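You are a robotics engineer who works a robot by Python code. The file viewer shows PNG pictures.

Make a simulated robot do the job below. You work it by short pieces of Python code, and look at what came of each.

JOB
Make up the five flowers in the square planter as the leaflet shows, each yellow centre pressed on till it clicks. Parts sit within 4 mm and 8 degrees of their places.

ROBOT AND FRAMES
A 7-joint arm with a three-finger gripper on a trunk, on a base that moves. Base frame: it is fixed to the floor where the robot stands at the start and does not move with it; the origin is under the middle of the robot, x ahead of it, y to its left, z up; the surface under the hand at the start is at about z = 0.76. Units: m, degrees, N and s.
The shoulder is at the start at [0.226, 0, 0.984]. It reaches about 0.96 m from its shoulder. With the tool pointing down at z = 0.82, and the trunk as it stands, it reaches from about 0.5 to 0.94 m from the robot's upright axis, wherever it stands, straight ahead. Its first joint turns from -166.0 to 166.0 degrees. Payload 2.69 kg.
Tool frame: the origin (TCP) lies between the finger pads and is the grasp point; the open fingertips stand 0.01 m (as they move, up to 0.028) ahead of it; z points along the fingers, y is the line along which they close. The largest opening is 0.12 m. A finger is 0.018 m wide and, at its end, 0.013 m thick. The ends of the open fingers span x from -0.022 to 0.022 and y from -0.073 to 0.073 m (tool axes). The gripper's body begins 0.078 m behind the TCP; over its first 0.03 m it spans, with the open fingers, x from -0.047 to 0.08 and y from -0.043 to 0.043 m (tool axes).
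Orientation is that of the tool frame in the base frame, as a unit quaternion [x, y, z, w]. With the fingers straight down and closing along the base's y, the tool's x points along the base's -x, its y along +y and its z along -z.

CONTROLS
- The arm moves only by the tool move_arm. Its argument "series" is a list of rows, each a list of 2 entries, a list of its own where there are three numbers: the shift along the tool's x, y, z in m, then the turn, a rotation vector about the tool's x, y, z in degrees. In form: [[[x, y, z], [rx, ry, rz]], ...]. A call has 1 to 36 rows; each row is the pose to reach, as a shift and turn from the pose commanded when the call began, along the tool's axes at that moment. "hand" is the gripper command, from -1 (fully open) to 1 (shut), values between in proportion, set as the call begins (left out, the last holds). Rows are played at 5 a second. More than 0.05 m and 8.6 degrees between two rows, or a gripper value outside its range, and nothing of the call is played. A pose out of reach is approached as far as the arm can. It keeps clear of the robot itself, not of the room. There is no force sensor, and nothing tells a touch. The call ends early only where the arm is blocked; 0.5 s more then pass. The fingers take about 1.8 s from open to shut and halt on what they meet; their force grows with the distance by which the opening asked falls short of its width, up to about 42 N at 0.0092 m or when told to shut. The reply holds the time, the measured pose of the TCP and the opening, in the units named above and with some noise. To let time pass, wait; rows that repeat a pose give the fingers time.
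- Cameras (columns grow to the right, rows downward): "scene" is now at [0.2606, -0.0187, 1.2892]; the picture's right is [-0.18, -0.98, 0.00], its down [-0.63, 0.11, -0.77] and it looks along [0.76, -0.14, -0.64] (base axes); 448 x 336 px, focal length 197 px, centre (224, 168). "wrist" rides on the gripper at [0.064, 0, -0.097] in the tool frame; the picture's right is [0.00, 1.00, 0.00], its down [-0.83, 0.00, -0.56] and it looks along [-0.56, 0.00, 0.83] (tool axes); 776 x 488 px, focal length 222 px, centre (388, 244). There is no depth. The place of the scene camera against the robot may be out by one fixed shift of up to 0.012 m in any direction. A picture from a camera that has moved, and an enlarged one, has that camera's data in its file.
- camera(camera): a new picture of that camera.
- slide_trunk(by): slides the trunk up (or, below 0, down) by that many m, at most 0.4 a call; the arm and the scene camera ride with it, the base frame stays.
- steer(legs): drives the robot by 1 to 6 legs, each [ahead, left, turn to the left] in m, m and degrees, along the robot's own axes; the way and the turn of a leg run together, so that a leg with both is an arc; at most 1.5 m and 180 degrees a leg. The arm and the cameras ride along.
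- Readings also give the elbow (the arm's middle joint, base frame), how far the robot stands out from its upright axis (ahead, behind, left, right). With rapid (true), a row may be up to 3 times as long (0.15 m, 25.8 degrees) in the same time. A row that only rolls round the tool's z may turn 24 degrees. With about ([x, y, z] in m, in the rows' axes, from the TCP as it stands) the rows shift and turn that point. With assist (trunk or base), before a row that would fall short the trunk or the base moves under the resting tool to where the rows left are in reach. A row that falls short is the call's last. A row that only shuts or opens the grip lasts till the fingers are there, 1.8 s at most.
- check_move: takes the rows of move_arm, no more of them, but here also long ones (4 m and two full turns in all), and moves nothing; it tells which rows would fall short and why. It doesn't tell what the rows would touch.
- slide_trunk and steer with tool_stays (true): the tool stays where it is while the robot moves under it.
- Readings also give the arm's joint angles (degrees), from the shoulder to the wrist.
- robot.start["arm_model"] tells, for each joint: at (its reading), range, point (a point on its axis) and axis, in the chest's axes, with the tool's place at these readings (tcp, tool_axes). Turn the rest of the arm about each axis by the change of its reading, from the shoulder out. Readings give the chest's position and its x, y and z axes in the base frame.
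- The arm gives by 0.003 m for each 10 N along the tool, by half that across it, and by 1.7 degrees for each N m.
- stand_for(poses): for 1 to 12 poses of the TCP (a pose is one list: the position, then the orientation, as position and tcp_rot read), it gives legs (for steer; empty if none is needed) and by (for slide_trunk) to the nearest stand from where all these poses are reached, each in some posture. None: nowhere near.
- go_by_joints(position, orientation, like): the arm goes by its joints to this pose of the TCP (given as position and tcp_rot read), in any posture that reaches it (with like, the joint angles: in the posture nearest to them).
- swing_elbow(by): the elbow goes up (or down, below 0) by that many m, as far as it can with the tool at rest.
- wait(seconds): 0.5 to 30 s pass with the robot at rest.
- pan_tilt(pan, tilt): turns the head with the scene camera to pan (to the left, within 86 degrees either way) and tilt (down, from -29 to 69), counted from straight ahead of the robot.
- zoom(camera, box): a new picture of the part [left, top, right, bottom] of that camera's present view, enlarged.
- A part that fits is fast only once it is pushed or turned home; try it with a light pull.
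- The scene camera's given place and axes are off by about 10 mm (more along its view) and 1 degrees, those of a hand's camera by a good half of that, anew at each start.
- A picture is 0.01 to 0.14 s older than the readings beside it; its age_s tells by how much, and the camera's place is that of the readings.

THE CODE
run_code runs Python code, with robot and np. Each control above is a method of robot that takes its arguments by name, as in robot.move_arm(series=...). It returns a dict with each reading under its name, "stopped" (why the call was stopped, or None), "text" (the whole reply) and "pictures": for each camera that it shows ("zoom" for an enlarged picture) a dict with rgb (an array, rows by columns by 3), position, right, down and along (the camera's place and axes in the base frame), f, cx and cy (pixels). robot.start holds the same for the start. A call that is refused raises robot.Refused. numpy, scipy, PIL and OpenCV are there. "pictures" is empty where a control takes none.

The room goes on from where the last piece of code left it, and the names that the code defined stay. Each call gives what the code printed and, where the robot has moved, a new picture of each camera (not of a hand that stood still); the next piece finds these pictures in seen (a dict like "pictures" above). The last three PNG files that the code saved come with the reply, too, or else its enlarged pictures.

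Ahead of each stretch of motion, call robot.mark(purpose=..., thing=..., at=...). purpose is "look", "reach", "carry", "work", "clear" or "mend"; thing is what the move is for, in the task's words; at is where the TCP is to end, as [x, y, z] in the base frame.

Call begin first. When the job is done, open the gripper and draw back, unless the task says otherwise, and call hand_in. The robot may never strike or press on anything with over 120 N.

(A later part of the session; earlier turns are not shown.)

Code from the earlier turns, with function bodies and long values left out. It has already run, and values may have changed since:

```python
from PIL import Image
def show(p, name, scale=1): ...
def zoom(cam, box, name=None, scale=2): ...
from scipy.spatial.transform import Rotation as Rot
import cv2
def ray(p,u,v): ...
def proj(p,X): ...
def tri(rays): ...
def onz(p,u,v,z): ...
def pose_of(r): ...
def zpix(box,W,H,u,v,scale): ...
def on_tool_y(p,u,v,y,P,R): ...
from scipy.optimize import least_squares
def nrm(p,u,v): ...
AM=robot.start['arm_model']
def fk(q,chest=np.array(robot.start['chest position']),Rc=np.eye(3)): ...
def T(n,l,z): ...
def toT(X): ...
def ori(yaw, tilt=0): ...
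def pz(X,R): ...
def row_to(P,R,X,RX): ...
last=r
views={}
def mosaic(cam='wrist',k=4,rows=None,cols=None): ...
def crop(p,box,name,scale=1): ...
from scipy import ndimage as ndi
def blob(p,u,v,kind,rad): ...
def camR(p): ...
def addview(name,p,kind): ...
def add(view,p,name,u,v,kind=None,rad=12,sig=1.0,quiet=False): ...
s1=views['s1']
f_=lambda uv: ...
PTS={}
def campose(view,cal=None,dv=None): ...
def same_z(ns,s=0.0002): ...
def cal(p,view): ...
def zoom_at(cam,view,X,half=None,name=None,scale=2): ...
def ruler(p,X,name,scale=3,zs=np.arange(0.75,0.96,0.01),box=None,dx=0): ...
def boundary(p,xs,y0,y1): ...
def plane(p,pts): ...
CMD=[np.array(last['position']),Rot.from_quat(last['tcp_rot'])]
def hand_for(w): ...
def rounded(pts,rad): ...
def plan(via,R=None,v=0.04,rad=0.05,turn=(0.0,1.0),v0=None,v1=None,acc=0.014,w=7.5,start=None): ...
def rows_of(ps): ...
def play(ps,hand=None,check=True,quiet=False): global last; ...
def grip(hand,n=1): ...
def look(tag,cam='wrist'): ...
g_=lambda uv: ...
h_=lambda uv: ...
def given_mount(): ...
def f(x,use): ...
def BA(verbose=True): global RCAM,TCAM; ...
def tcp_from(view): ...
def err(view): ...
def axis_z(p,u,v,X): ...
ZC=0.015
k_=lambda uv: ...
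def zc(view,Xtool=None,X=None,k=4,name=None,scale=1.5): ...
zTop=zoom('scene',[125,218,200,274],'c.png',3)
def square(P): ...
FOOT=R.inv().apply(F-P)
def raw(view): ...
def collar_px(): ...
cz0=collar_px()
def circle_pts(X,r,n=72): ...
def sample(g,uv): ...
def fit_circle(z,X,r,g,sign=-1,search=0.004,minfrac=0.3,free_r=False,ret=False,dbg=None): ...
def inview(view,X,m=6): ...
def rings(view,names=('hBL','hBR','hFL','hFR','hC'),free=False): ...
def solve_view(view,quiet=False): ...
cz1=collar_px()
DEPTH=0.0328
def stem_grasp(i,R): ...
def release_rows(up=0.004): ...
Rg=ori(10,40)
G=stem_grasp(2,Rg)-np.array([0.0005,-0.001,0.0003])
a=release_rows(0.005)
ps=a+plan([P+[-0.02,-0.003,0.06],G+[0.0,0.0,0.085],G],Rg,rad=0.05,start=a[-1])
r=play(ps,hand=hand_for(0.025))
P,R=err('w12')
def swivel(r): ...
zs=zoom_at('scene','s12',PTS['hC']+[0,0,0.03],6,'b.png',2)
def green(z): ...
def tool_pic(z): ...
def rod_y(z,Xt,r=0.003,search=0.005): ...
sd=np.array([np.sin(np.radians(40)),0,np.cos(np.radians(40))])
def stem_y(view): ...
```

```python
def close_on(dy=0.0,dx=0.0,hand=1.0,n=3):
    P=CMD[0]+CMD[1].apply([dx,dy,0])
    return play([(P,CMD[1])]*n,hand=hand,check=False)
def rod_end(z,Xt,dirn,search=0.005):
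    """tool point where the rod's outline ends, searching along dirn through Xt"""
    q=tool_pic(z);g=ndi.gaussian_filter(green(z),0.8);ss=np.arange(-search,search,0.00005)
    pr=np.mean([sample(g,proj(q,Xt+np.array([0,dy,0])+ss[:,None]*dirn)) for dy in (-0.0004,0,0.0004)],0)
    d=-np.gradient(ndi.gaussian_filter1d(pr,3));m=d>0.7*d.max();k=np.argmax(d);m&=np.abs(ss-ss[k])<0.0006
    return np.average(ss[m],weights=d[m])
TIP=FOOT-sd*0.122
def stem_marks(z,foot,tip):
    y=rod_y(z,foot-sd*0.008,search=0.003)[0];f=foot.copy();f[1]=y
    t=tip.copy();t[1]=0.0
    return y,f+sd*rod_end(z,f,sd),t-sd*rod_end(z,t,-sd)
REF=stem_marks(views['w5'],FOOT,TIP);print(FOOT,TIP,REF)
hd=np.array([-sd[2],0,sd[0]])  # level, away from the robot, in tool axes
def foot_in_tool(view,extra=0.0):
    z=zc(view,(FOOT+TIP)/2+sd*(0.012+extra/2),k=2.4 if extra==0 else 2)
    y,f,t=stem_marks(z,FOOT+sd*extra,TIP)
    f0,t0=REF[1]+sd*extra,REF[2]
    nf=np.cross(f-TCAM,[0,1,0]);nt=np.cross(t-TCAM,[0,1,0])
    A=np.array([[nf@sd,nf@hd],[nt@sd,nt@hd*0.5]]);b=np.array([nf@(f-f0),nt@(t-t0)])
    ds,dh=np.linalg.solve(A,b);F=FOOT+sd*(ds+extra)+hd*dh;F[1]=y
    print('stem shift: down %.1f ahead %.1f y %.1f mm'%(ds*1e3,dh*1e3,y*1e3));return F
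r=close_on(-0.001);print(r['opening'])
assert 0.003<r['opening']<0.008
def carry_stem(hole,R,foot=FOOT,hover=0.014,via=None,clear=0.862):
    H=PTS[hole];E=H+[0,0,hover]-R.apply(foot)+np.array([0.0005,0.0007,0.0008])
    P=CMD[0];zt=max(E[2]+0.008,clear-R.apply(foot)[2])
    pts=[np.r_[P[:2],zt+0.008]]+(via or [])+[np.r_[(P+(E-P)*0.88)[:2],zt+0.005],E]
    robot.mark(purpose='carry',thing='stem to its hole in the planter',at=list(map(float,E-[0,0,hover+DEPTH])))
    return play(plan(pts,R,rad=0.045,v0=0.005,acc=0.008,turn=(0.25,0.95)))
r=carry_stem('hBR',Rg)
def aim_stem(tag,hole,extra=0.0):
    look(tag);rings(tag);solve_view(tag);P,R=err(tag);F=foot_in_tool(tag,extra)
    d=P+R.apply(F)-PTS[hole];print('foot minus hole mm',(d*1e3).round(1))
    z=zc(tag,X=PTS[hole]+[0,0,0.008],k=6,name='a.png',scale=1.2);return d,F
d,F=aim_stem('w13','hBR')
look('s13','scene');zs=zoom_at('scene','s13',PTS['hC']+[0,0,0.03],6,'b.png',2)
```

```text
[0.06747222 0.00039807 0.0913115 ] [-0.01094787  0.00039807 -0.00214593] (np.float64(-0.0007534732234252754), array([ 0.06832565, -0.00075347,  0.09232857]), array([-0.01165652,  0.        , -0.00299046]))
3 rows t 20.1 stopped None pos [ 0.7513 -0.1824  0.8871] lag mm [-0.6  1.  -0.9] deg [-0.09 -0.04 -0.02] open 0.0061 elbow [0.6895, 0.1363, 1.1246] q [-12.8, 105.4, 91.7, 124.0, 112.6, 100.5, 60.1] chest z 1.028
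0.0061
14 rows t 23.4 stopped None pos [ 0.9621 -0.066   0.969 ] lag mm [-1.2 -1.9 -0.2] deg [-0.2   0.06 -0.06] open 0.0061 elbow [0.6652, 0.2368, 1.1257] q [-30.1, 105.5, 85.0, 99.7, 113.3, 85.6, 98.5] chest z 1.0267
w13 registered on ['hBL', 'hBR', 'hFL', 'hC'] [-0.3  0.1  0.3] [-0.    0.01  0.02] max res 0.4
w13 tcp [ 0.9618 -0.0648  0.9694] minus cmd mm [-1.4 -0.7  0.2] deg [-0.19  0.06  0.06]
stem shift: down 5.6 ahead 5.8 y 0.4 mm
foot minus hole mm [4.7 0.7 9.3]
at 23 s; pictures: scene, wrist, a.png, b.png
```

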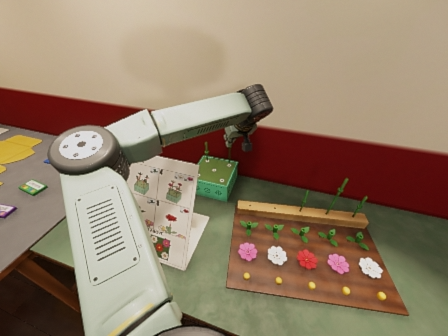

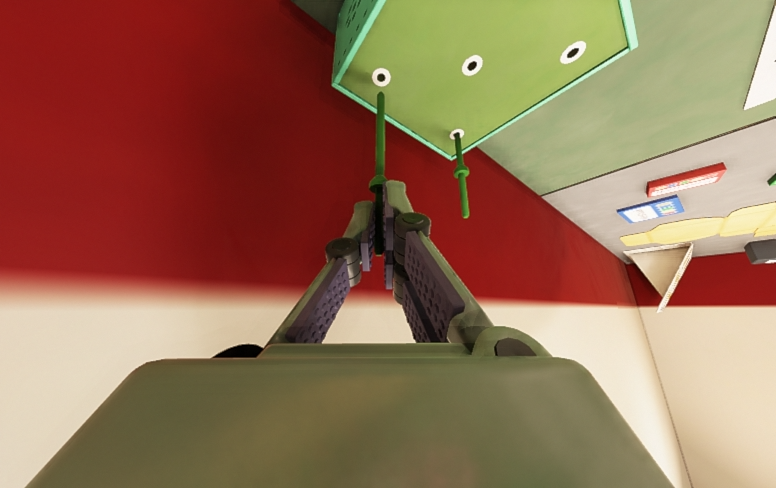

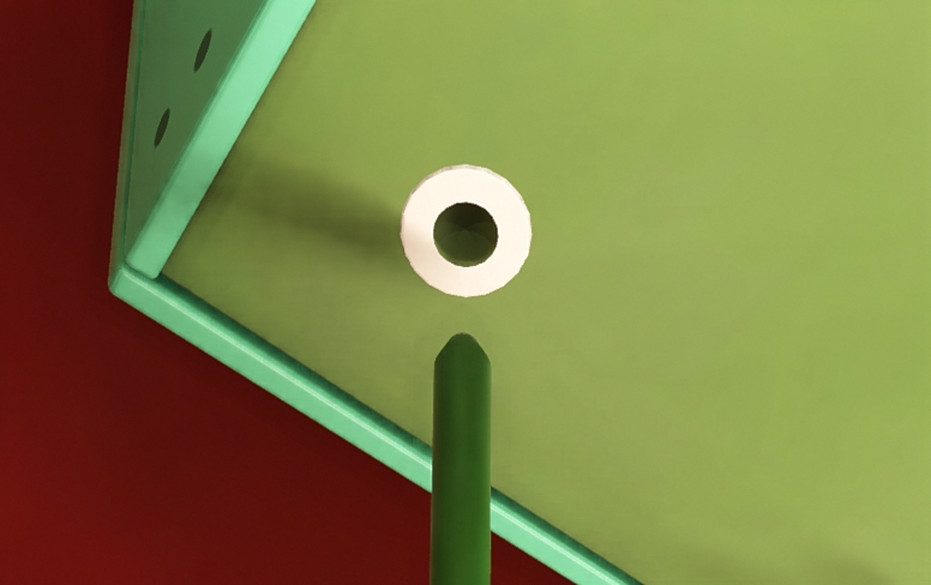

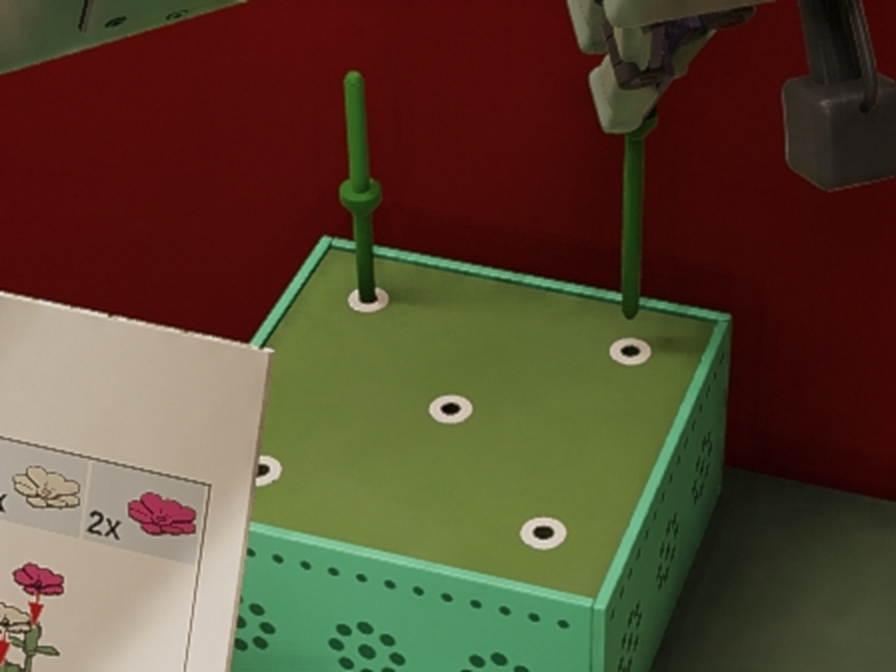

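```python
rings('s13');solve_view('s13');zs=cal(zs,'s13')
zw=zc('w13',X=PTS['hBR']+[0,0,0.008],k=6)
F,res=tri([ray(zs,629/2,315.6/2),ray(zw,462/1.2,346/1.2)]);print('foot minus hole',((F-PTS['hBR'])*1e3).round(1),res)
P,R=tcp_from('w13');Ft=R.inv().apply(F-P);print(Ft.round(4),FOOT.round(4),(Ft-FOOT)@sd,(Ft-FOOT)@hd)
z=zc('w13',(FOOT+TIP)/2+sd*0.012,k=2.4);print(stem_marks(z,FOOT,TIP))
im=cv2.resize(z['rgb'].astype(np.uint8),None,fx=2,fy=2,interpolation=cv2.INTER_CUBIC)
for X in (REF[1],REF[2],FOOT,TIP):
    u,v=proj(tool_pic(z),X)*2;cv2.line(im,(int(u)-40,int(v)),(int(u)+40,int(v)),(255,255,0),1)
Image.fromarray(im[:,500:1050]).save('a.png')
```

```text
s13 registered on ['hBL', 'hBR', 'hFL', 'hFR', 'hC'] [0.  0.1 0. ] [-0.  0.  0.] max res 0.4
foot minus hole [ 1.9  0.2 13.4] [np.float64(0.0003396347480546364), np.float64(0.0003396347480545798)]
[0.0662 0.0004 0.0944] [0.0675 0.0004 0.0913] 0.0015260748493419614 0.0029620653041506208
(np.float64(0.00044849443427423183), array([0.06738929, 0.00044849, 0.09121266]), array([-0.00797404,  0.        ,  0.00139815]))
at 23 s; pictures: a.png
```

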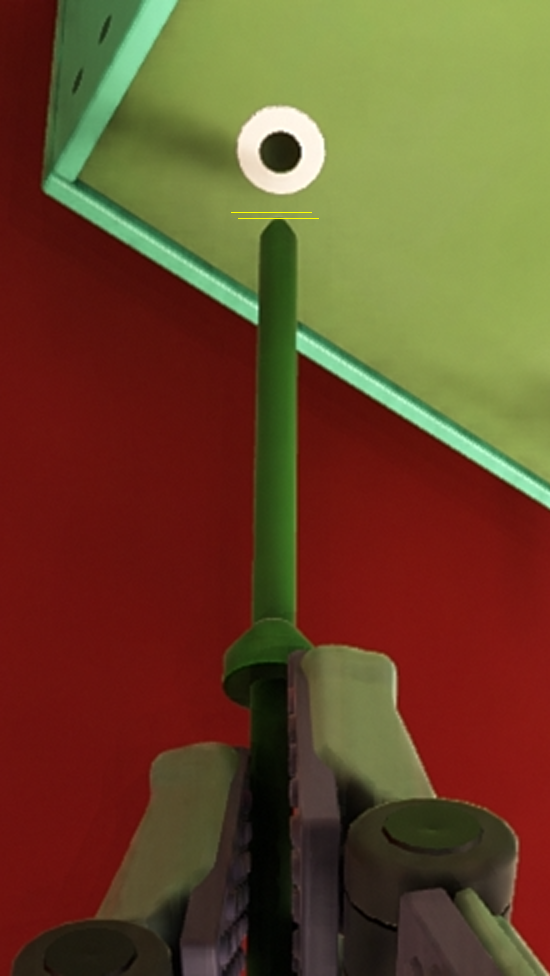

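```python
def lab(z):
    if 'lab' not in z:
        a=z['rgb'].astype(float)/255
        z['lab']=[ndi.gaussian_filter(a[...,i],0.6) for i in range(3)]
    return z['lab']
def rod_side(z,X,r=0.003,search=0.004,span=0.0015):
    """sideways offset of an upright rod near X in picture z -> (point on the axis' plane, plane normal, score)"""
    L=lab(z);X=np.array(X,float);v=X-z['position'];n=np.cross([0,0,1],v);n/=np.linalg.norm(n)
    px=np.linalg.norm(v)/z['f'];st=px/4;s=np.arange(-search-r-6*px,search+r+6*px,st)
    pr=np.mean([[sample(c,proj(z,X+[0,0,dz]+s[:,None]*n)) for c in L] for dz in np.linspace(-span,span,7)],0)
    d=np.sqrt((np.gradient(pr,axis=1)**2).sum(0))
    k=int(round(r/st));ds=ndi.gaussian_filter1d(d,3);sc=np.sqrt(ds[:-2*k]*ds[2*k:]);i=np.argmax(sc)
    e=[]
    for j in (i,i+2*k):
        lo,hi=max(0,j-7),j+8;w=np.clip(d[lo:hi]-0.5*d[lo:hi].max(),0,None);e.append((w*s[lo:hi]).sum()/w.sum())
    return X+n*np.mean(e),n,e[1]-e[0],sc[i]
def rod_axis(pics,X,dzs,r=0.003,verbose=True,search=0.004):
    """xy at X's height and slope, from edges in two or more pictures; pics: (picture, heights)"""
    A=[];b=[]
    for z,hs in zip(pics,dzs):
        out=[]
        for dz in hs:
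            Q,n,w,sc=rod_side(z,np.array(X)+[0,0,dz],r,search)
            out.append((round(dz,3),round(1e3*(n@(Q-X)),2),round(w*1e3,1)))
            if abs(w-2*r)<0.0008: A.append(np.r_[n[:2],n[:2]*dz]);b.append(n@(Q-X))
        if verbose: print(out)
    A=np.array(A);b=np.array(b)
    s=least_squares(lambda x:np.r_[(A@x-b)/0.0001,x[2:]/0.03],np.zeros(4),loss='cauchy',x_scale=[1e-3,1e-3,1e-2,1e-2])
    return np.array(X)+np.r_[s.x[:2],0],s.x[2:]
zw=zc('w13',X=PTS['hBR']+[0,0,0.04],k=4)
Xf,sl=rod_axis([zs,zw],PTS['hBR']+[0,0,0.014],[[0.008,0.015,0.022,0.03,0.038,0.046,0.054]]*2);print((Xf-PTS['hBR'])*1e3,np.degrees(sl))
zw=zc('w13',X=PTS['hBL']+[0,0,0.04],k=4)
Xb,sl=rod_axis([zs,zw],PTS['hBL'],[[0.012,0.02,0.028,0.058,0.066,0.074,0.082]]*2);print((Xb-PTS['hBL'])*1e3,np.degrees(sl))
```

```text
[(0.008, np.float64(0.42), np.float64(5.6)), (0.015, np.float64(0.47), np.float64(6.3)), (0.022, np.float64(0.52), np.float64(6.4)), (0.03, np.float64(0.62), np.float64(6.3)), (0.038, np.float64(0.51), np.float64(6.1)), (0.046, np.float64(0.59), np.float64(6.1)), (0.054, np.float64(0.55), np.float64(6.4))]
[(0.008, np.float64(-0.2), np.float64(5.8)), (0.015, np.float64(-0.22), np.float64(5.7)), (0.022, np.float64(-0.21), np.float64(5.8)), (0.03, np.float64(-0.12), np.float64(6.0)), (0.038, np.float64(-0.15), np.float64(6.0)), (0.046, np.float64(-0.12), np.float64(5.9)), (0.054, np.float64(-0.09), np.float64(5.9))]
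[ 1.93308553  0.0224885  14.        ] [0.05163144 0.15841743]
[(0.012, np.float64(0.39), np.float64(5.6)), (0.02, np.float64(0.23), np.float64(5.6)), (0.028, np.float64(0.58), np.float64(6.4)), (0.058, np.float64(0.53), np.float64(6.3)), (0.066, np.float64(0.69), np.float64(6.2)), (0.074, np.float64(0.63), np.float64(6.2)), (0.082, np.float64(0.66), np.float64(6.0))]
[(0.012, np.float64(0.29), np.float64(5.8)), (0.02, np.float64(0.24), np.float64(5.7)), (0.028, np.float64(0.43), np.float64(6.0)), (0.058, np.float64(0.46), np.float64(6.0)), (0.066, np.float64(0.46), np.float64(6.0)), (0.074, np.float64(0.47), np.float64(6.0)), (0.082, np.float64(0.48), np.float64(6.0))]
[0.06540155 0.33963055 0.        ] [0.04648367 0.22565384]
at 23 s; pictures: 188_zoom.png, 189_zoom.png
```

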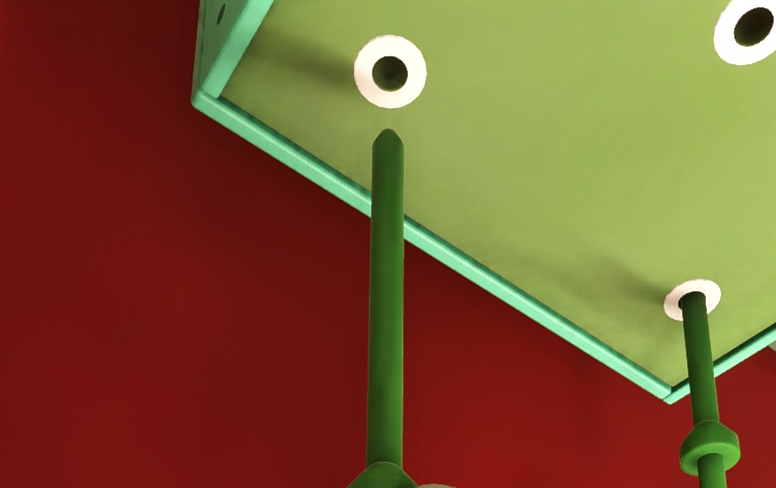

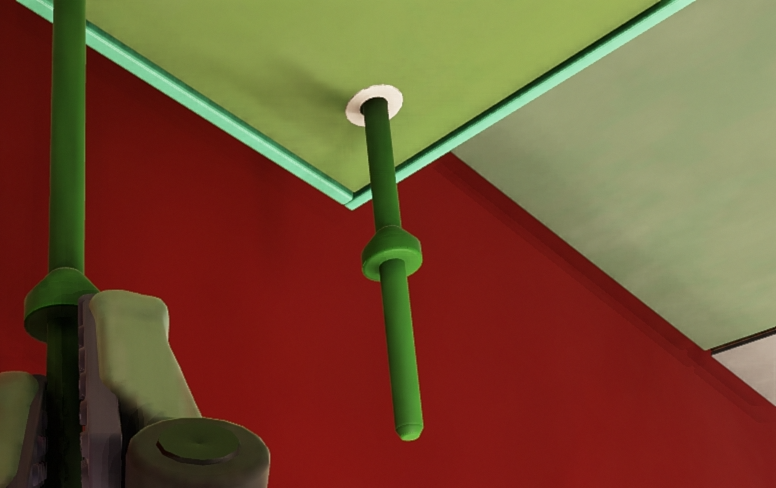

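```python
def insert(d,depth,press=0.0015,v=0.008):
    P=CMD[0];c=-np.r_[d[:2],0]
    ps=plan([P+c+[0,0,-min(0.005,d[2]*0.4)],P+c+[0,0,-d[2]-depth-press]],v=v,v0=0.004,v1=0.003,rad=0.003,acc=0.002)
    return play(ps)
robot.mark(purpose='work',thing='second stem into the back-right hole',at=list(map(float,CMD[0]-[0.0017,0,0.046])))
r=insert(np.array([0.0017,0.0,0.0134]),DEPTH)
look('w14');rings('w14');solve_view('w14');P,R=err('w14');print('foot',(P+R.apply(Ft)-PTS['hBR']).round(4))
z=zc('w14',[0.035,0,0.05],k=3,name='a.png',scale=1)
```

```text
8 rows t 25.3 stopped None pos [ 0.9603 -0.0651  0.9216] lag mm [-1.3 -1.   0.1] deg [-0.01  0.33  0.02] open 0.0061 elbow [0.668, 0.2415, 1.1026] q [-30.0, 101.8, 88.7, 101.8, 117.7, 83.9, 95.5] chest z 1.0271
w14 registered on ['hBL', 'hBR', 'hFL', 'hC'] [-0.8 -0.5  1.1] [-0.01 -0.    0.03] max res 0.7
w14 tcp [ 0.9609 -0.0649  0.9221] minus cmd mm [-0.7 -0.8  0.6] deg [-0.09  0.21  0.02]
foot [ 0.0006  0.0003 -0.0339]
at 25 s; pictures: scene, wrist, a.png
```

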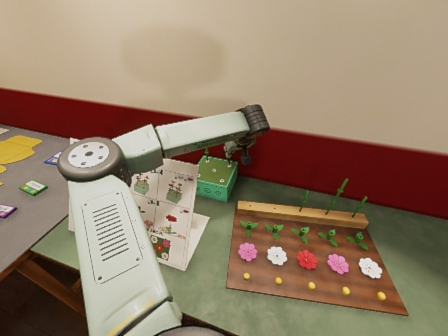

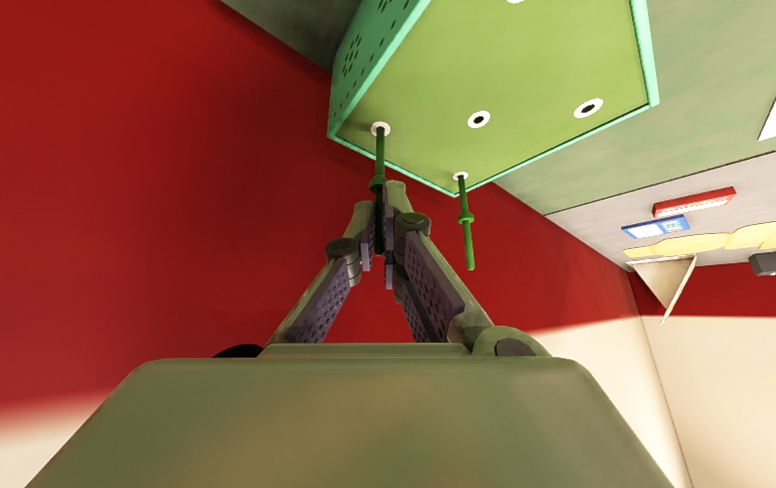

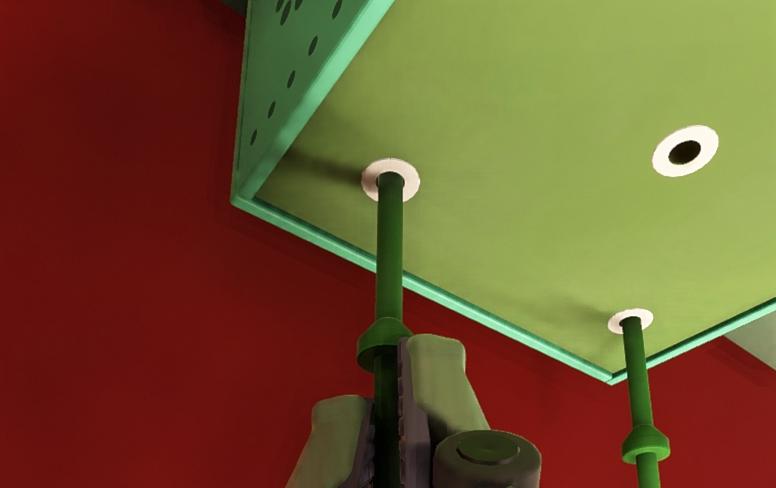

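```python
def arm_pts(r):
    Rc=np.array(r['chest axes']).T
    q=r['joint angles'];R=np.eye(3);t=np.zeros(3);pts=[];axs=[]
    for i in range(7):
        ax=np.array(AM['axis'][i]);ax=ax/np.linalg.norm(ax);p=np.array(AM['point'][i])
        pts.append(R@p+t);axs.append(R@ax)
        Ri=Rot.from_rotvec(ax*np.radians(q[i]-AM['at'][i])).as_matrix()
        t=t+R@(p-Ri@p);R=R@Ri
    return np.array(pts)@Rc.T+r['chest position'],np.array(axs)@Rc.T
pts,axs=arm_pts(last);print(pts.round(3),axs.round(2))
S=look('s14','scene');z=cal(zoom('scene',[40,90,280,270]),'s14')
im=cv2.resize(z['rgb'].astype(np.uint8),None,fx=3,fy=3,interpolation=cv2.INTER_CUBIC)
def ringdraw(c,ax,r,col):
    a=np.cross(ax,[1,0.3,0.2]);a/=np.linalg.norm(a);b=np.cross(ax,a);t=np.linspace(0,2*np.pi,40)
    cv2.polylines(im,[(proj(z,c+r*(np.outer(np.cos(t),a)+np.outer(np.sin(t),b)))*3).astype(np.int32)],True,col,1)
for h,col in ((-0.06,(255,0,0)),(0,(255,255,0)),(0.06,(0,0,255))): ringdraw(pts[3]+axs[3]*h,axs[3],0.05,col)
for h,col in ((-0.045,(255,0,0)),(0.045,(0,0,255))): ringdraw(pts[5]+axs[5]*h,axs[5],0.04,col)
for t in (0.3,0.6,0.85): ringdraw(pts[3]+(pts[5]-pts[3])*t,axs[4],0.04,(0,255,0))
Image.fromarray(im).save('a.png')
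```

```text
[[ 0.345  0.095  1.127]
 [ 0.345  0.095  1.027]
 [ 0.437  0.148  1.049]
 [ 0.668  0.24   1.102]
 [ 0.737  0.141  1.107]
 [ 0.813 -0.092  1.102]
 [ 0.857 -0.084  1.048]] [[ 0.    0.   -1.  ]
 [ 0.5  -0.87  0.  ]
 [ 0.85  0.49  0.2 ]
 [ 0.19  0.08 -0.98]
 [ 0.31 -0.95 -0.02]
 [ 0.74  0.23  0.64]
 [ 0.63  0.11 -0.77]]
at 25 s; pictures: a.png
```

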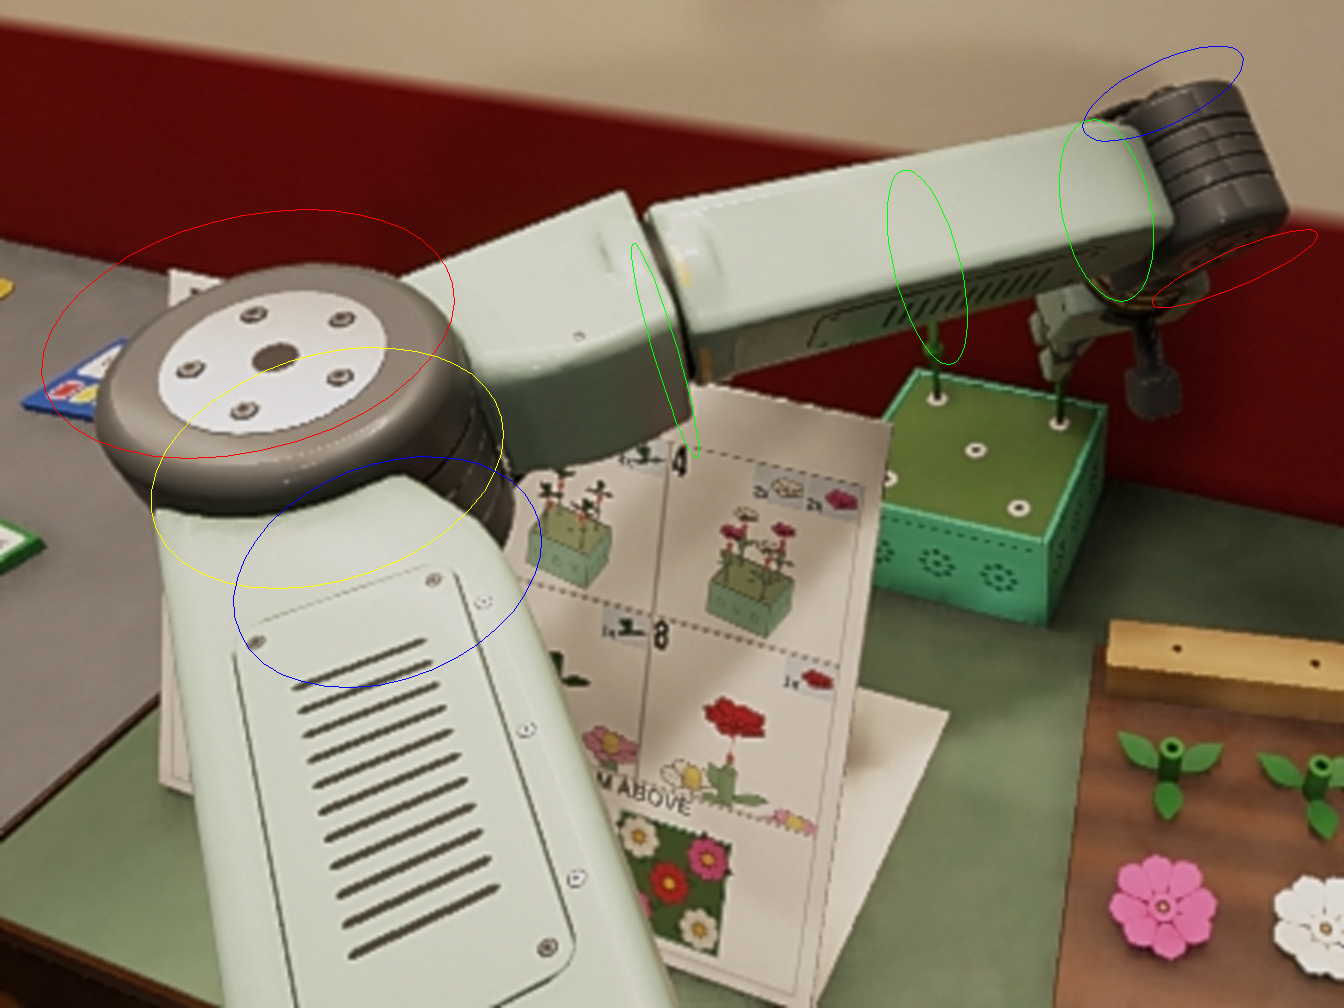

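```python
def to_stem(i,Rg,tag,up=0.0015,via=None,G=None):
    G=(stem_grasp(i,Rg) if G is None else G)+np.array([0.0003,0.0,0.0005])
    a=release_rows(up);P=a[-1][0];back=-CMD[1].apply([0,0,1]);back[2]=0
    ps=a+plan([P+back*0.03+[0,0,0.065]]+(via or [])+[G+[0.0,0.0,0.085],G],Rg,rad=0.05,start=a[-1],turn=(0.15,0.8))
    robot.mark(purpose='reach',thing='next stem',at=list(map(float,G)))
    r=play(ps,hand=hand_for(0.025));look(tag);err(tag);print('swivel',round(swivel(r),1))
    ys=stem_y(tag);print(ys);z=zc(tag,[0.02,0,0.03],k=2.5,name='a.png',scale=1)
    return r,ys
r,ys=to_stem(3,Rg,'w15')
```

```text
16 rows t 29.0 stopped None pos [ 0.7261 -0.2648  0.8883] lag mm [-0.6 -1.3 -0.5] deg [-0.1   0.06 -0.02] open 0.025 elbow [0.6864, 0.0461, 1.1321] q [2.0, 107.6, 95.3, 113.9, 108.9, 101.1, 56.1] chest z 1.0269
w15 tcp [ 0.7266 -0.2652  0.8882] minus cmd mm [-0.1 -1.7 -0.5] deg [-0.07  0.    0.03]
swivel 17.6
[array([1.0000e-03, 2.1894e+00]), array([1.0000e-03, 2.1575e+00]), array([0.001 , 0.7474]), array([0.001 , 0.6728])]
at 29 s; pictures: scene, wrist, a.png
```

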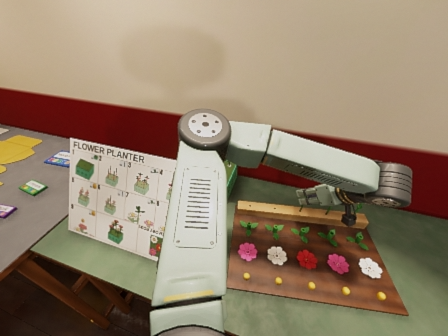

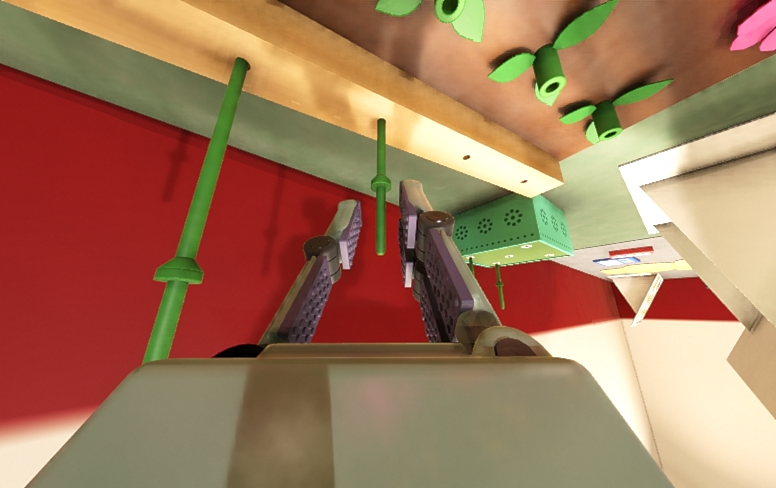

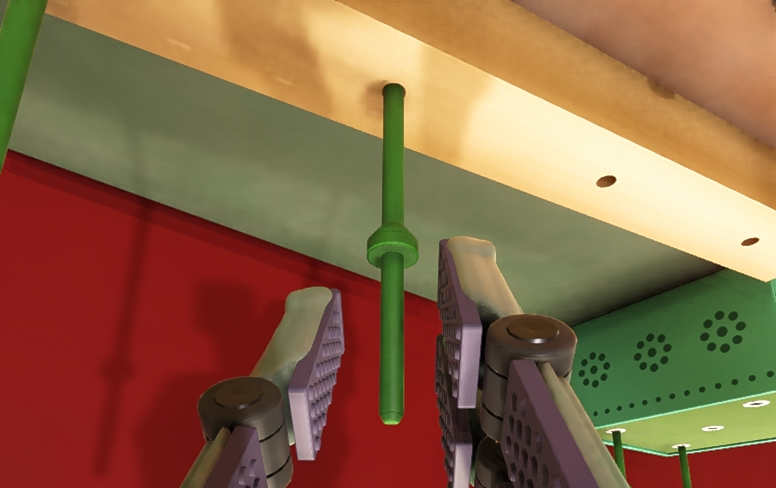

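```python
FOOT=np.array([0.0664,0.0004,0.0932])
r=close_on(0.001);assert 0.003<r['opening']<0.008
r=carry_stem('hFL',ori(32,40),foot=FOOT)
def aim_stem(tag,hole,foot,hs=(0.008,0.015,0.022,0.03,0.038,0.046,0.054)):
    global zs,zw
    look(tag);rings(tag);solve_view(tag);P,R=err(tag)
    st='s'+tag[1:];look(st,'scene');rings(st);solve_view(st)
    zs=zoom_at('scene',st,PTS[hole]+[0,0,0.035],6,'b.png',2)
    zw=zc(tag,X=PTS[hole]+[0,0,0.035],k=4,name='a.png',scale=1.2)
    F0=P+R.apply(foot);print('expected foot minus hole',((F0-PTS[hole])*1e3).round(1))
    Xf,sl=rod_axis([zs,zw],F0,[hs]*2,search=0.003)
    # height of the foot from its outline in the wrist picture
    g=ndi.gaussian_filter(zw['rgb'][...,0].astype(float),0.8);ss=np.arange(-0.005,0.005,0.00005)
    pr=sample(g,proj(zw,Xf+ss[:,None]*np.array([0,0,1.])));e=ss[np.argmin(np.gradient(ndi.gaussian_filter1d(pr,3)))]
    v=Xf-zw['position'];Xf[2]+=e+0.0014*abs(v[2])/np.hypot(*v[:2])
    d=Xf-PTS[hole];print('foot minus hole mm',(d*1e3).round(1),'lean',np.degrees(sl).round(1),'in tool',R.inv().apply(Xf-P).round(4))
    return d,R.inv().apply(Xf-P)
d,Ft=aim_stem('w16','hFL',FOOT)
```

```text
3 rows t 30.3 stopped None pos [ 0.7255 -0.2625  0.888 ] lag mm [-1.   0.  -0.8] deg [-0.1   0.06 -0.02] open 0.0061 elbow [0.6881, 0.0456, 1.1323] q [1.8, 107.6, 95.2, 114.2, 108.8, 101.2, 56.0] chest z 1.0269
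17 rows t 34.2 stopped None pos [0.9224 0.0573 0.9691] lag mm [-0.2 -1.8 -0.9] deg [ 0.08  0.14 -0.09] open 0.0061 elbow [0.6212, 0.2957, 1.1519] q [-42.2, 110.0, 85.7, 108.2, 109.2, 93.6, 82.2] chest z 1.0261
w16 registered on ['hBL', 'hBR', 'hFL', 'hC'] [0.4 0.5 0.6] [-0.02 -0.02  0.05] max res 1.4
w16 tcp [0.9221 0.0585 0.9699] minus cmd mm [-0.5 -0.6 -0.1] deg [ 0.08  0.12 -0.07]
s16 registered on ['hBL', 'hBR', 'hFL', 'hFR', 'hC'] [-0.   0.1  0. ] [ 0.  0. -0.] max res 0.4
expected foot minus hole [-0.2  0.3 14.7]
[(0.008, np.float64(0.35), np.float64(5.5)), (0.015, np.float64(-6.46), np.float64(5.8)), (0.022, np.float64(-1.99), np.float64(5.7)), (0.03, np.float64(-3.38), np.float64(6.2)), (0.038, np.float64(0.08), np.float64(5.5)), (0.046, np.float64(-5.32), np.float64(5.1)), (0.054, np.float64(0.46), np.float64(6.5))]
[(0.008, np.float64(-0.11), np.float64(5.8)), (0.015, np.float64(-0.22), np.float64(5.7)), (0.022, np.float64(-0.19), np.float64(5.7)), (0.03, np.float64(-0.25), np.float64(5.7)), (0.038, np.float64(-0.28), np.float64(5.8)), (0.046, np.float64(-0.31), np.float64(5.8)), (0.054, np.float64(-0.34), np.float64(5.8))]
foot minus hole mm [ 0.6  0.7 13.1] lean [-0.2 -0.4] in tool [0.0667 0.0003 0.095 ]
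at 34 s; pictures: scene, wrist, b.png, a.png
```

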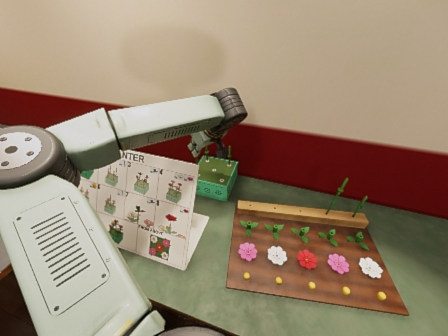

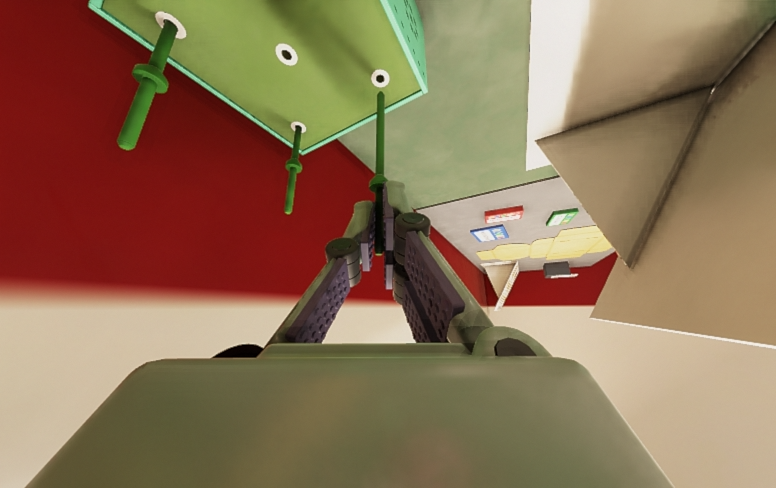

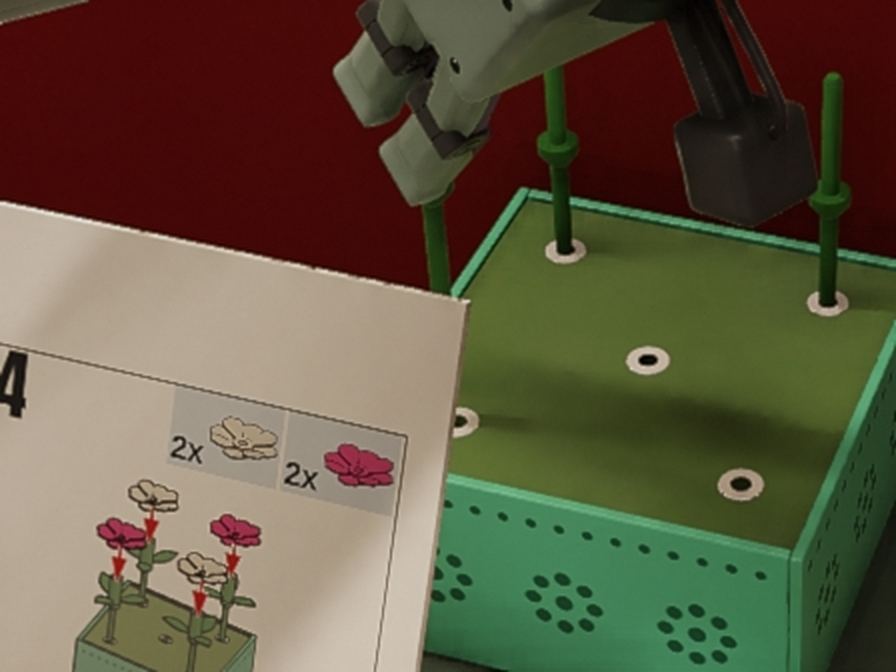

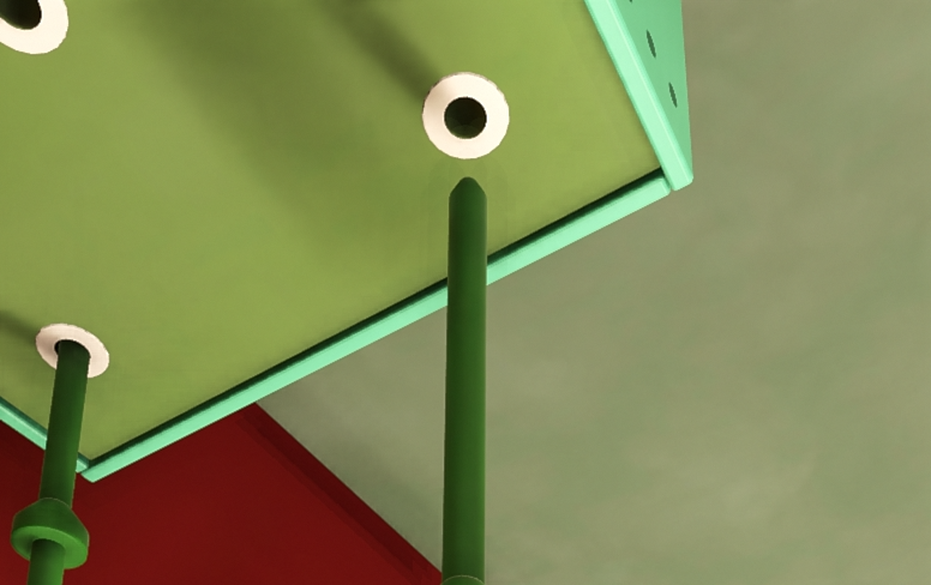

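```python
DEPTH=0.0335
robot.mark(purpose='work',thing='third stem into the front-left hole',at=list(map(float,CMD[0]-[0.0005,0.0006,0.047])))
r=insert(np.array([0.0004,0.0006,0.0133]),DEPTH)
look('w17');rings('w17');solve_view('w17');P,R=err('w17');print('foot',(P+R.apply(Ft)-PTS['hFL']).round(4))
z=zc('w17',[0.035,0,0.05],k=3,name='a.png',scale=1)
```

```text
8 rows t 36.1 stopped None pos [0.9212 0.0561 0.9204] lag mm [-1.  -2.4 -1.3] deg [0.3  0.16 0.01] open 0.0061 elbow [0.6288, 0.2928, 1.1322] q [-41.4, 107.2, 90.6, 110.2, 113.3, 91.4, 78.6] chest z 1.0261
w17 registered on ['hBL', 'hBR', 'hFL', 'hC'] [-0.2 -0.1  0.8] [-0.02 -0.01  0.01] max res 0.7
w17 tcp [0.9219 0.0571 0.9215] minus cmd mm [-0.3 -1.4 -0.2] deg [ 0.09  0.12 -0.07]
foot [ 0.0004 -0.0007 -0.0352]
at 36 s; pictures: scene, wrist, a.png
```

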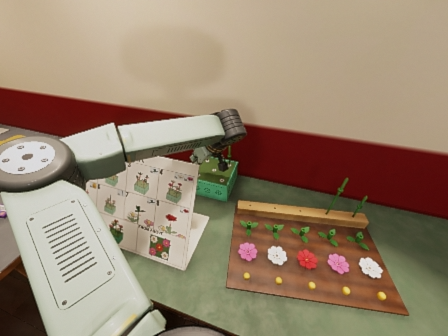

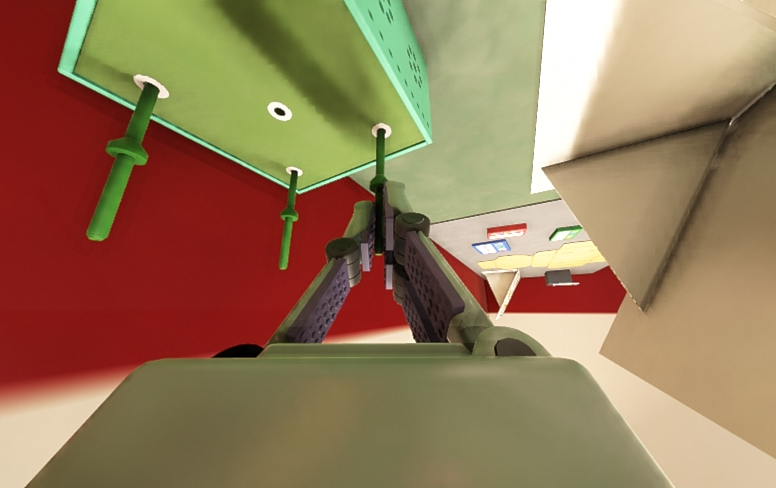

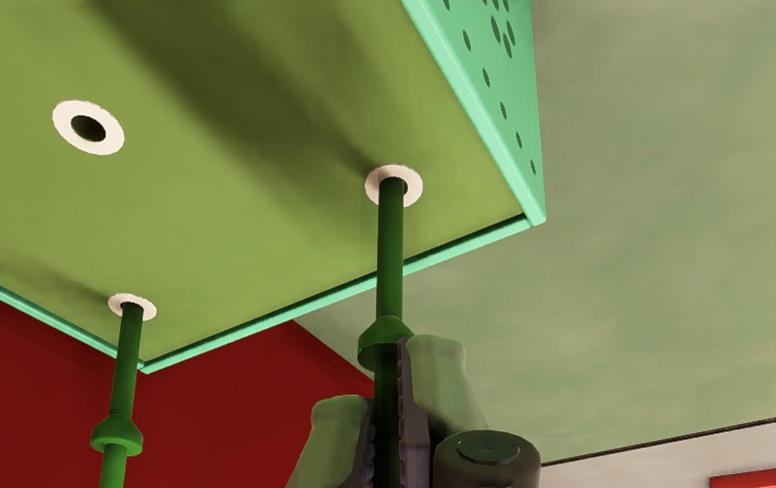

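```python
t4=(PTS['tip3']+PTS['tip5'])/2
c4=axis_z(cal(views['w15'],'w15'),178.5,276,t4);c4s=axis_z(cal(s1,'s1'),*f_((1026,257)),t4);print(t4,c4,c4s)
PTS['tip4']=np.r_[t4[:2],c4s[2]+0.045]
Rg=ori(10,40);G=stem_grasp(5,Rg)+np.array([0.0003,0.0008,0.0005])
a=release_rows(0.001);P=a[-1][0]
ps=a+plan([P+[-0.02,-0.025,0.065],[0.635,-0.30,0.985],G+[-0.045,-0.008,0.06],G],Rg,rad=0.05,start=a[-1],turn=(0.2,0.7))
print([np.round(np.linalg.norm(p[:2]-t4[:2]),3) for p,R in ps])
robot.mark(purpose='reach',thing='fourth short stem',at=list(map(float,G)))
r=play(ps,hand=hand_for(0.025));look('w18');err('w18');print('swivel',round(swivel(r),1))
print(stem_y('w18'));z=zc('w18',[0.02,0,0.03],k=2.5,name='a.png',scale=1)
```

```text
[ 0.7099991  -0.34166674  0.89694469] [ 0.70736103 -0.34570287  0.91590261] [ 0.70654656 -0.34454817  0.91587726]
[np.float64(0.453), np.float64(0.453), np.float64(0.446), np.float64(0.434), np.float64(0.403), np.float64(0.365), np.float64(0.326), np.float64(0.288), np.float64(0.251), np.float64(0.214), np.float64(0.178), np.float64(0.144), np.float64(0.115), np.float64(0.093), np.float64(0.08), np.float64(0.076), np.float64(0.082), np.float64(0.1), np.float64(0.107), np.float64(0.098), np.float64(0.091), np.float64(0.088)]
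22 rows t 41.5 stopped None pos [ 0.6739 -0.4229  0.888 ] lag mm [-1.  -0.5 -0.8] deg [-0.05  0.32  0.13] open 0.0249 elbow [0.6291, -0.1093, 1.1251] q [29.5, 106.7, 102.1, 86.1, 105.7, 101.2, 58.0] chest z 1.0281
w18 tcp [ 0.6738 -0.4222  0.8891] minus cmd mm [-1.2  0.1  0.3] deg [-0.26  0.29 -0.04]
swivel 20.5
[array([-9.0000e-04,  1.7775e+00]), array([-9.0000e-04,  2.0239e+00]), array([-0.0009,  0.7162]), array([-0.0009,  0.6894])]
at 41 s; pictures: scene, wrist, a.png
```

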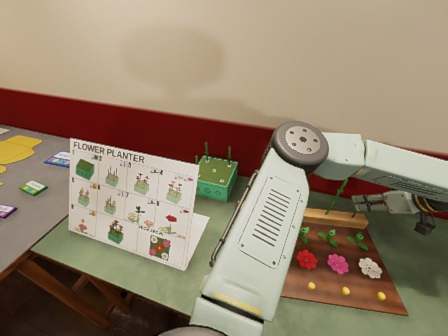

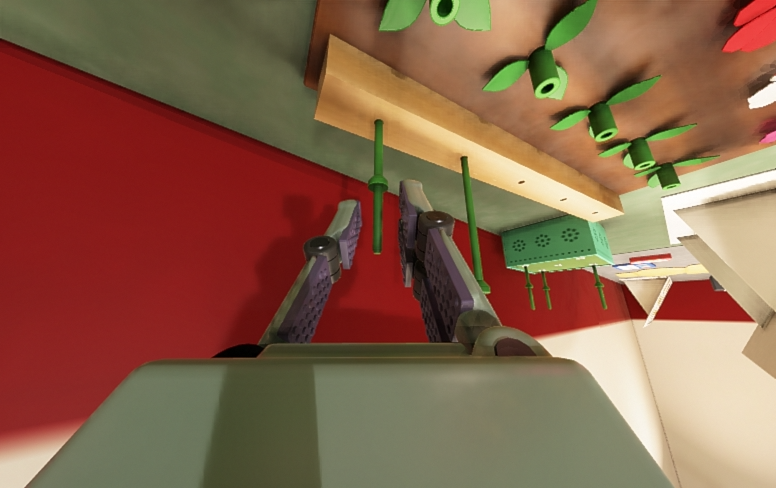

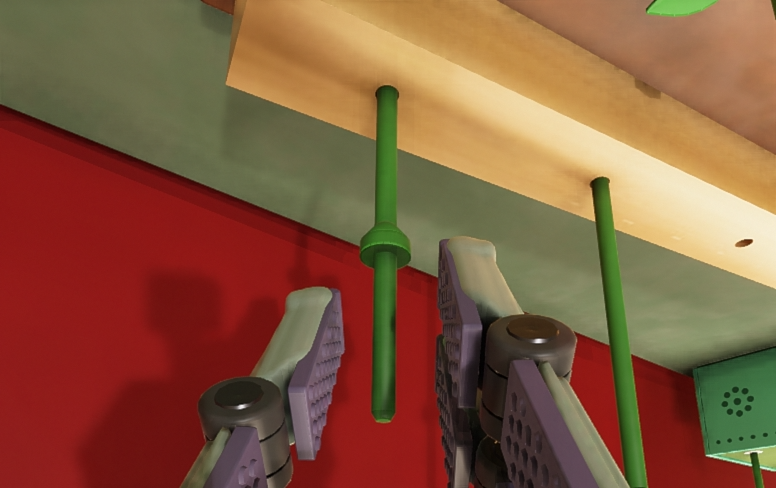

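```python
FOOT=np.array([0.0666,0.0003,0.0945])
r=close_on(-0.0009);assert 0.003<r['opening']<0.008
Rp=ori(12,40);E=PTS['hFR']+[0,0,0.014]-Rp.apply(FOOT)+np.array([0.0005,0.0007,0.0003]);P=CMD[0]
ps=plan([P+[0,0,0.085],[0.63,-0.345,0.985],[0.69,-0.22,0.99],[E[0]-0.02,E[1]-0.02,0.988],E],Rp,rad=0.04,v0=0.005,acc=0.008)
print(min(np.linalg.norm((p+R.apply(FOOT))[:2]-[0.707,-0.345]) for p,R in ps))
robot.mark(purpose='carry',thing='fourth stem to the front-right hole',at=list(map(float,E-[0,0,0.048])))
r=play(ps)
d,Ft=aim_stem('w19','hFR',FOOT)
```

```text
3 rows t 42.8 stopped None pos [ 0.6743 -0.4236  0.8887] lag mm [-0.8 -0.3 -0.1] deg [-0.05  0.32  0.13] open 0.006 elbow [0.6276, -0.1064, 1.1225] q [29.7, 106.7, 102.2, 85.9, 105.7, 101.2, 58.0] chest z 1.0281
0.05795248035000648
20 rows t 47.3 stopped None pos [ 0.877  -0.0212  0.9703] lag mm [-0.3  0.2 -0.3] deg [-0.09  0.13 -0.05] open 0.006 elbow [0.6234, 0.2945, 1.1443] q [-41.4, 108.2, 80.9, 118.3, 109.6, 89.4, 89.2] chest z 1.0277
w19 registered on ['hBL', 'hBR', 'hFL', 'hFR', 'hC'] [-1.   0.1  0.4] [0.   0.   0.01] max res 0.6
w19 tcp [ 0.8774 -0.0214  0.9716] minus cmd mm [0.  0.  0.9] deg [-0.08  0.19  0.09]
s19 registered on ['hBL', 'hBR', 'hFL', 'hFR', 'hC'] [-0.  0.  0.] [0. 0. 0.] max res 0.2
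expected foot minus hole [ 0.1  0.6 15.2]
[(0.008, np.float64(0.35), np.float64(5.4)), (0.015, np.float64(0.31), np.float64(5.3)), (0.022, np.float64(0.35), np.float64(5.4)), (0.03, np.float64(0.37), np.float64(5.4)), (0.038, np.float64(0.36), np.float64(5.4)), (0.046, np.float64(0.27), np.float64(5.6)), (0.054, np.float64(0.21), np.float64(5.6))]
[(0.008, np.float64(0.07), np.float64(5.8)), (0.015, np.float64(0.02), np.float64(5.7)), (0.022, np.float64(0.01), np.float64(5.7)), (0.03, np.float64(-0.01), np.float64(5.8)), (0.038, np.float64(0.0), np.float64(5.8)), (0.046, np.float64(-0.02), np.float64(5.8)), (0.054, np.float64(-0.05), np.float64(5.8))]
foot minus hole mm [ 1.1  0.8 14.2] lean [-0.  -0.1] in tool [0.0665 0.0003 0.0959]
at 47 s; pictures: scene, wrist, b.png, a.png
```

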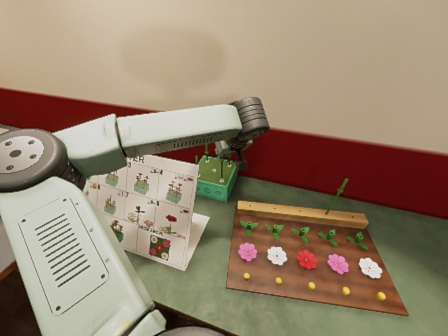

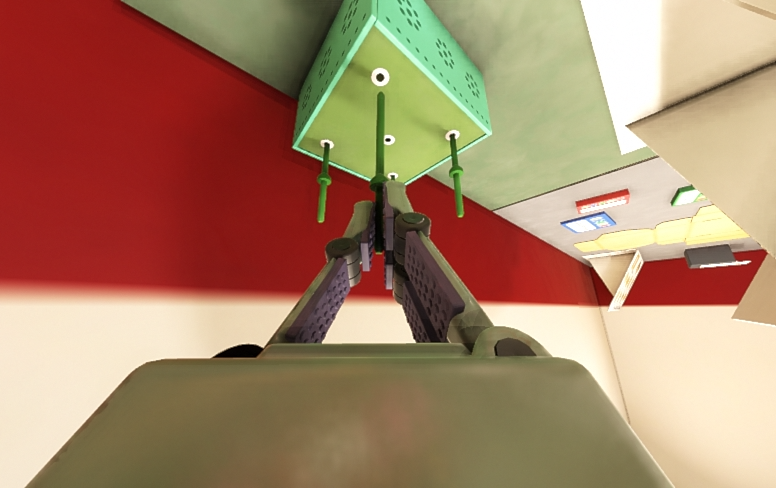

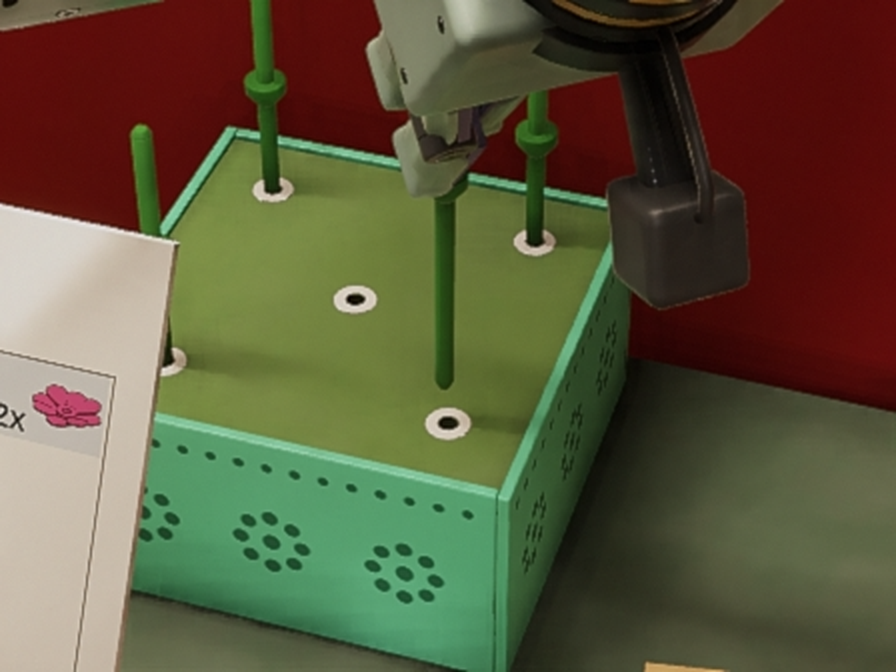

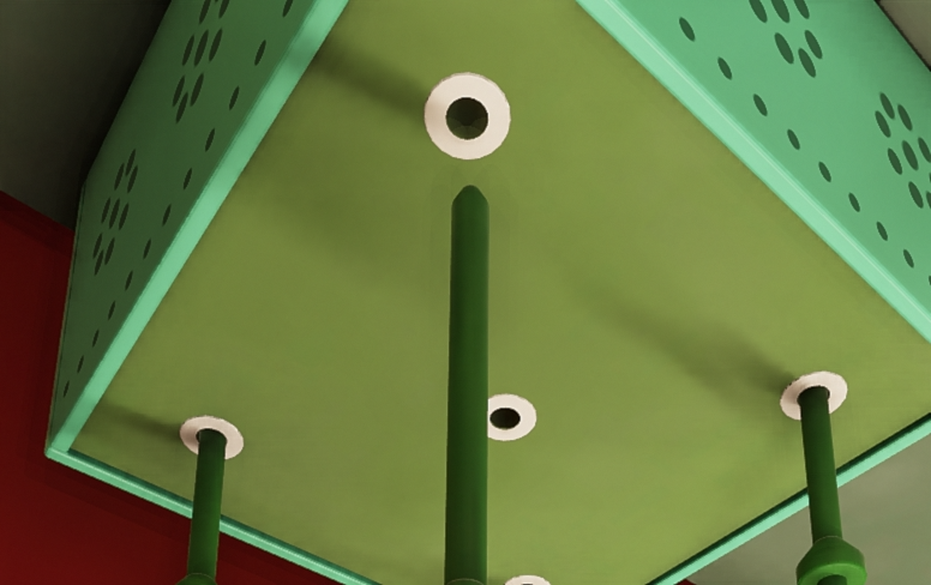

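```python
DEPTH=0.0345
robot.mark(purpose='work',thing='fourth stem into the front-right hole',at=list(map(float,CMD[0]-[0.0008,0.0005,0.049])))
r=insert(np.array([0.0008,0.0004,0.0142]),DEPTH)
look('w20');rings('w20');solve_view('w20');P,R=err('w20');print('foot',(P+R.apply(Ft)-PTS['hFR']).round(4))
# rectify the top view: planter corners -> square
src=np.float32([(463,293),(816,406),(770,770),(426,650)])/3-0.5
dst=np.float32([(150,150),(750,150),(750,750),(150,750)])
Hm=cv2.getPerspectiveTransform(src,dst)
Image.fromarray(cv2.warpPerspective(zTop['rgb'].astype(np.uint8),Hm,(900,900),flags=cv2.INTER_CUBIC)).save('a.png')
z=zc('w20',[0.03,0,0.05],k=2,name='b.png',scale=1.3)
```

```text
9 rows t 49.3 stopped None pos [ 0.8774 -0.0233  0.922 ] lag mm [ 0.9 -1.5  1.6] deg [-0.14  0.24  0.06] open 0.006 elbow [0.6338, 0.2919, 1.1215] q [-40.5, 104.9, 86.5, 120.3, 115.1, 87.7, 85.7] chest z 1.0259
w20 registered on ['hBR', 'hFL', 'hFR'] [-0.2  1.3  0.6] [ 0.01 -0.01  0.03] max res 0.7
w20 tcp [ 0.8768 -0.0226  0.9225] minus cmd mm [ 0.3 -0.8  2.1] deg [0.04 0.24 0.1 ]
foot [ 0.0005 -0.0002 -0.0348]
at 49 s; pictures: scene, wrist, a.png, b.png
```

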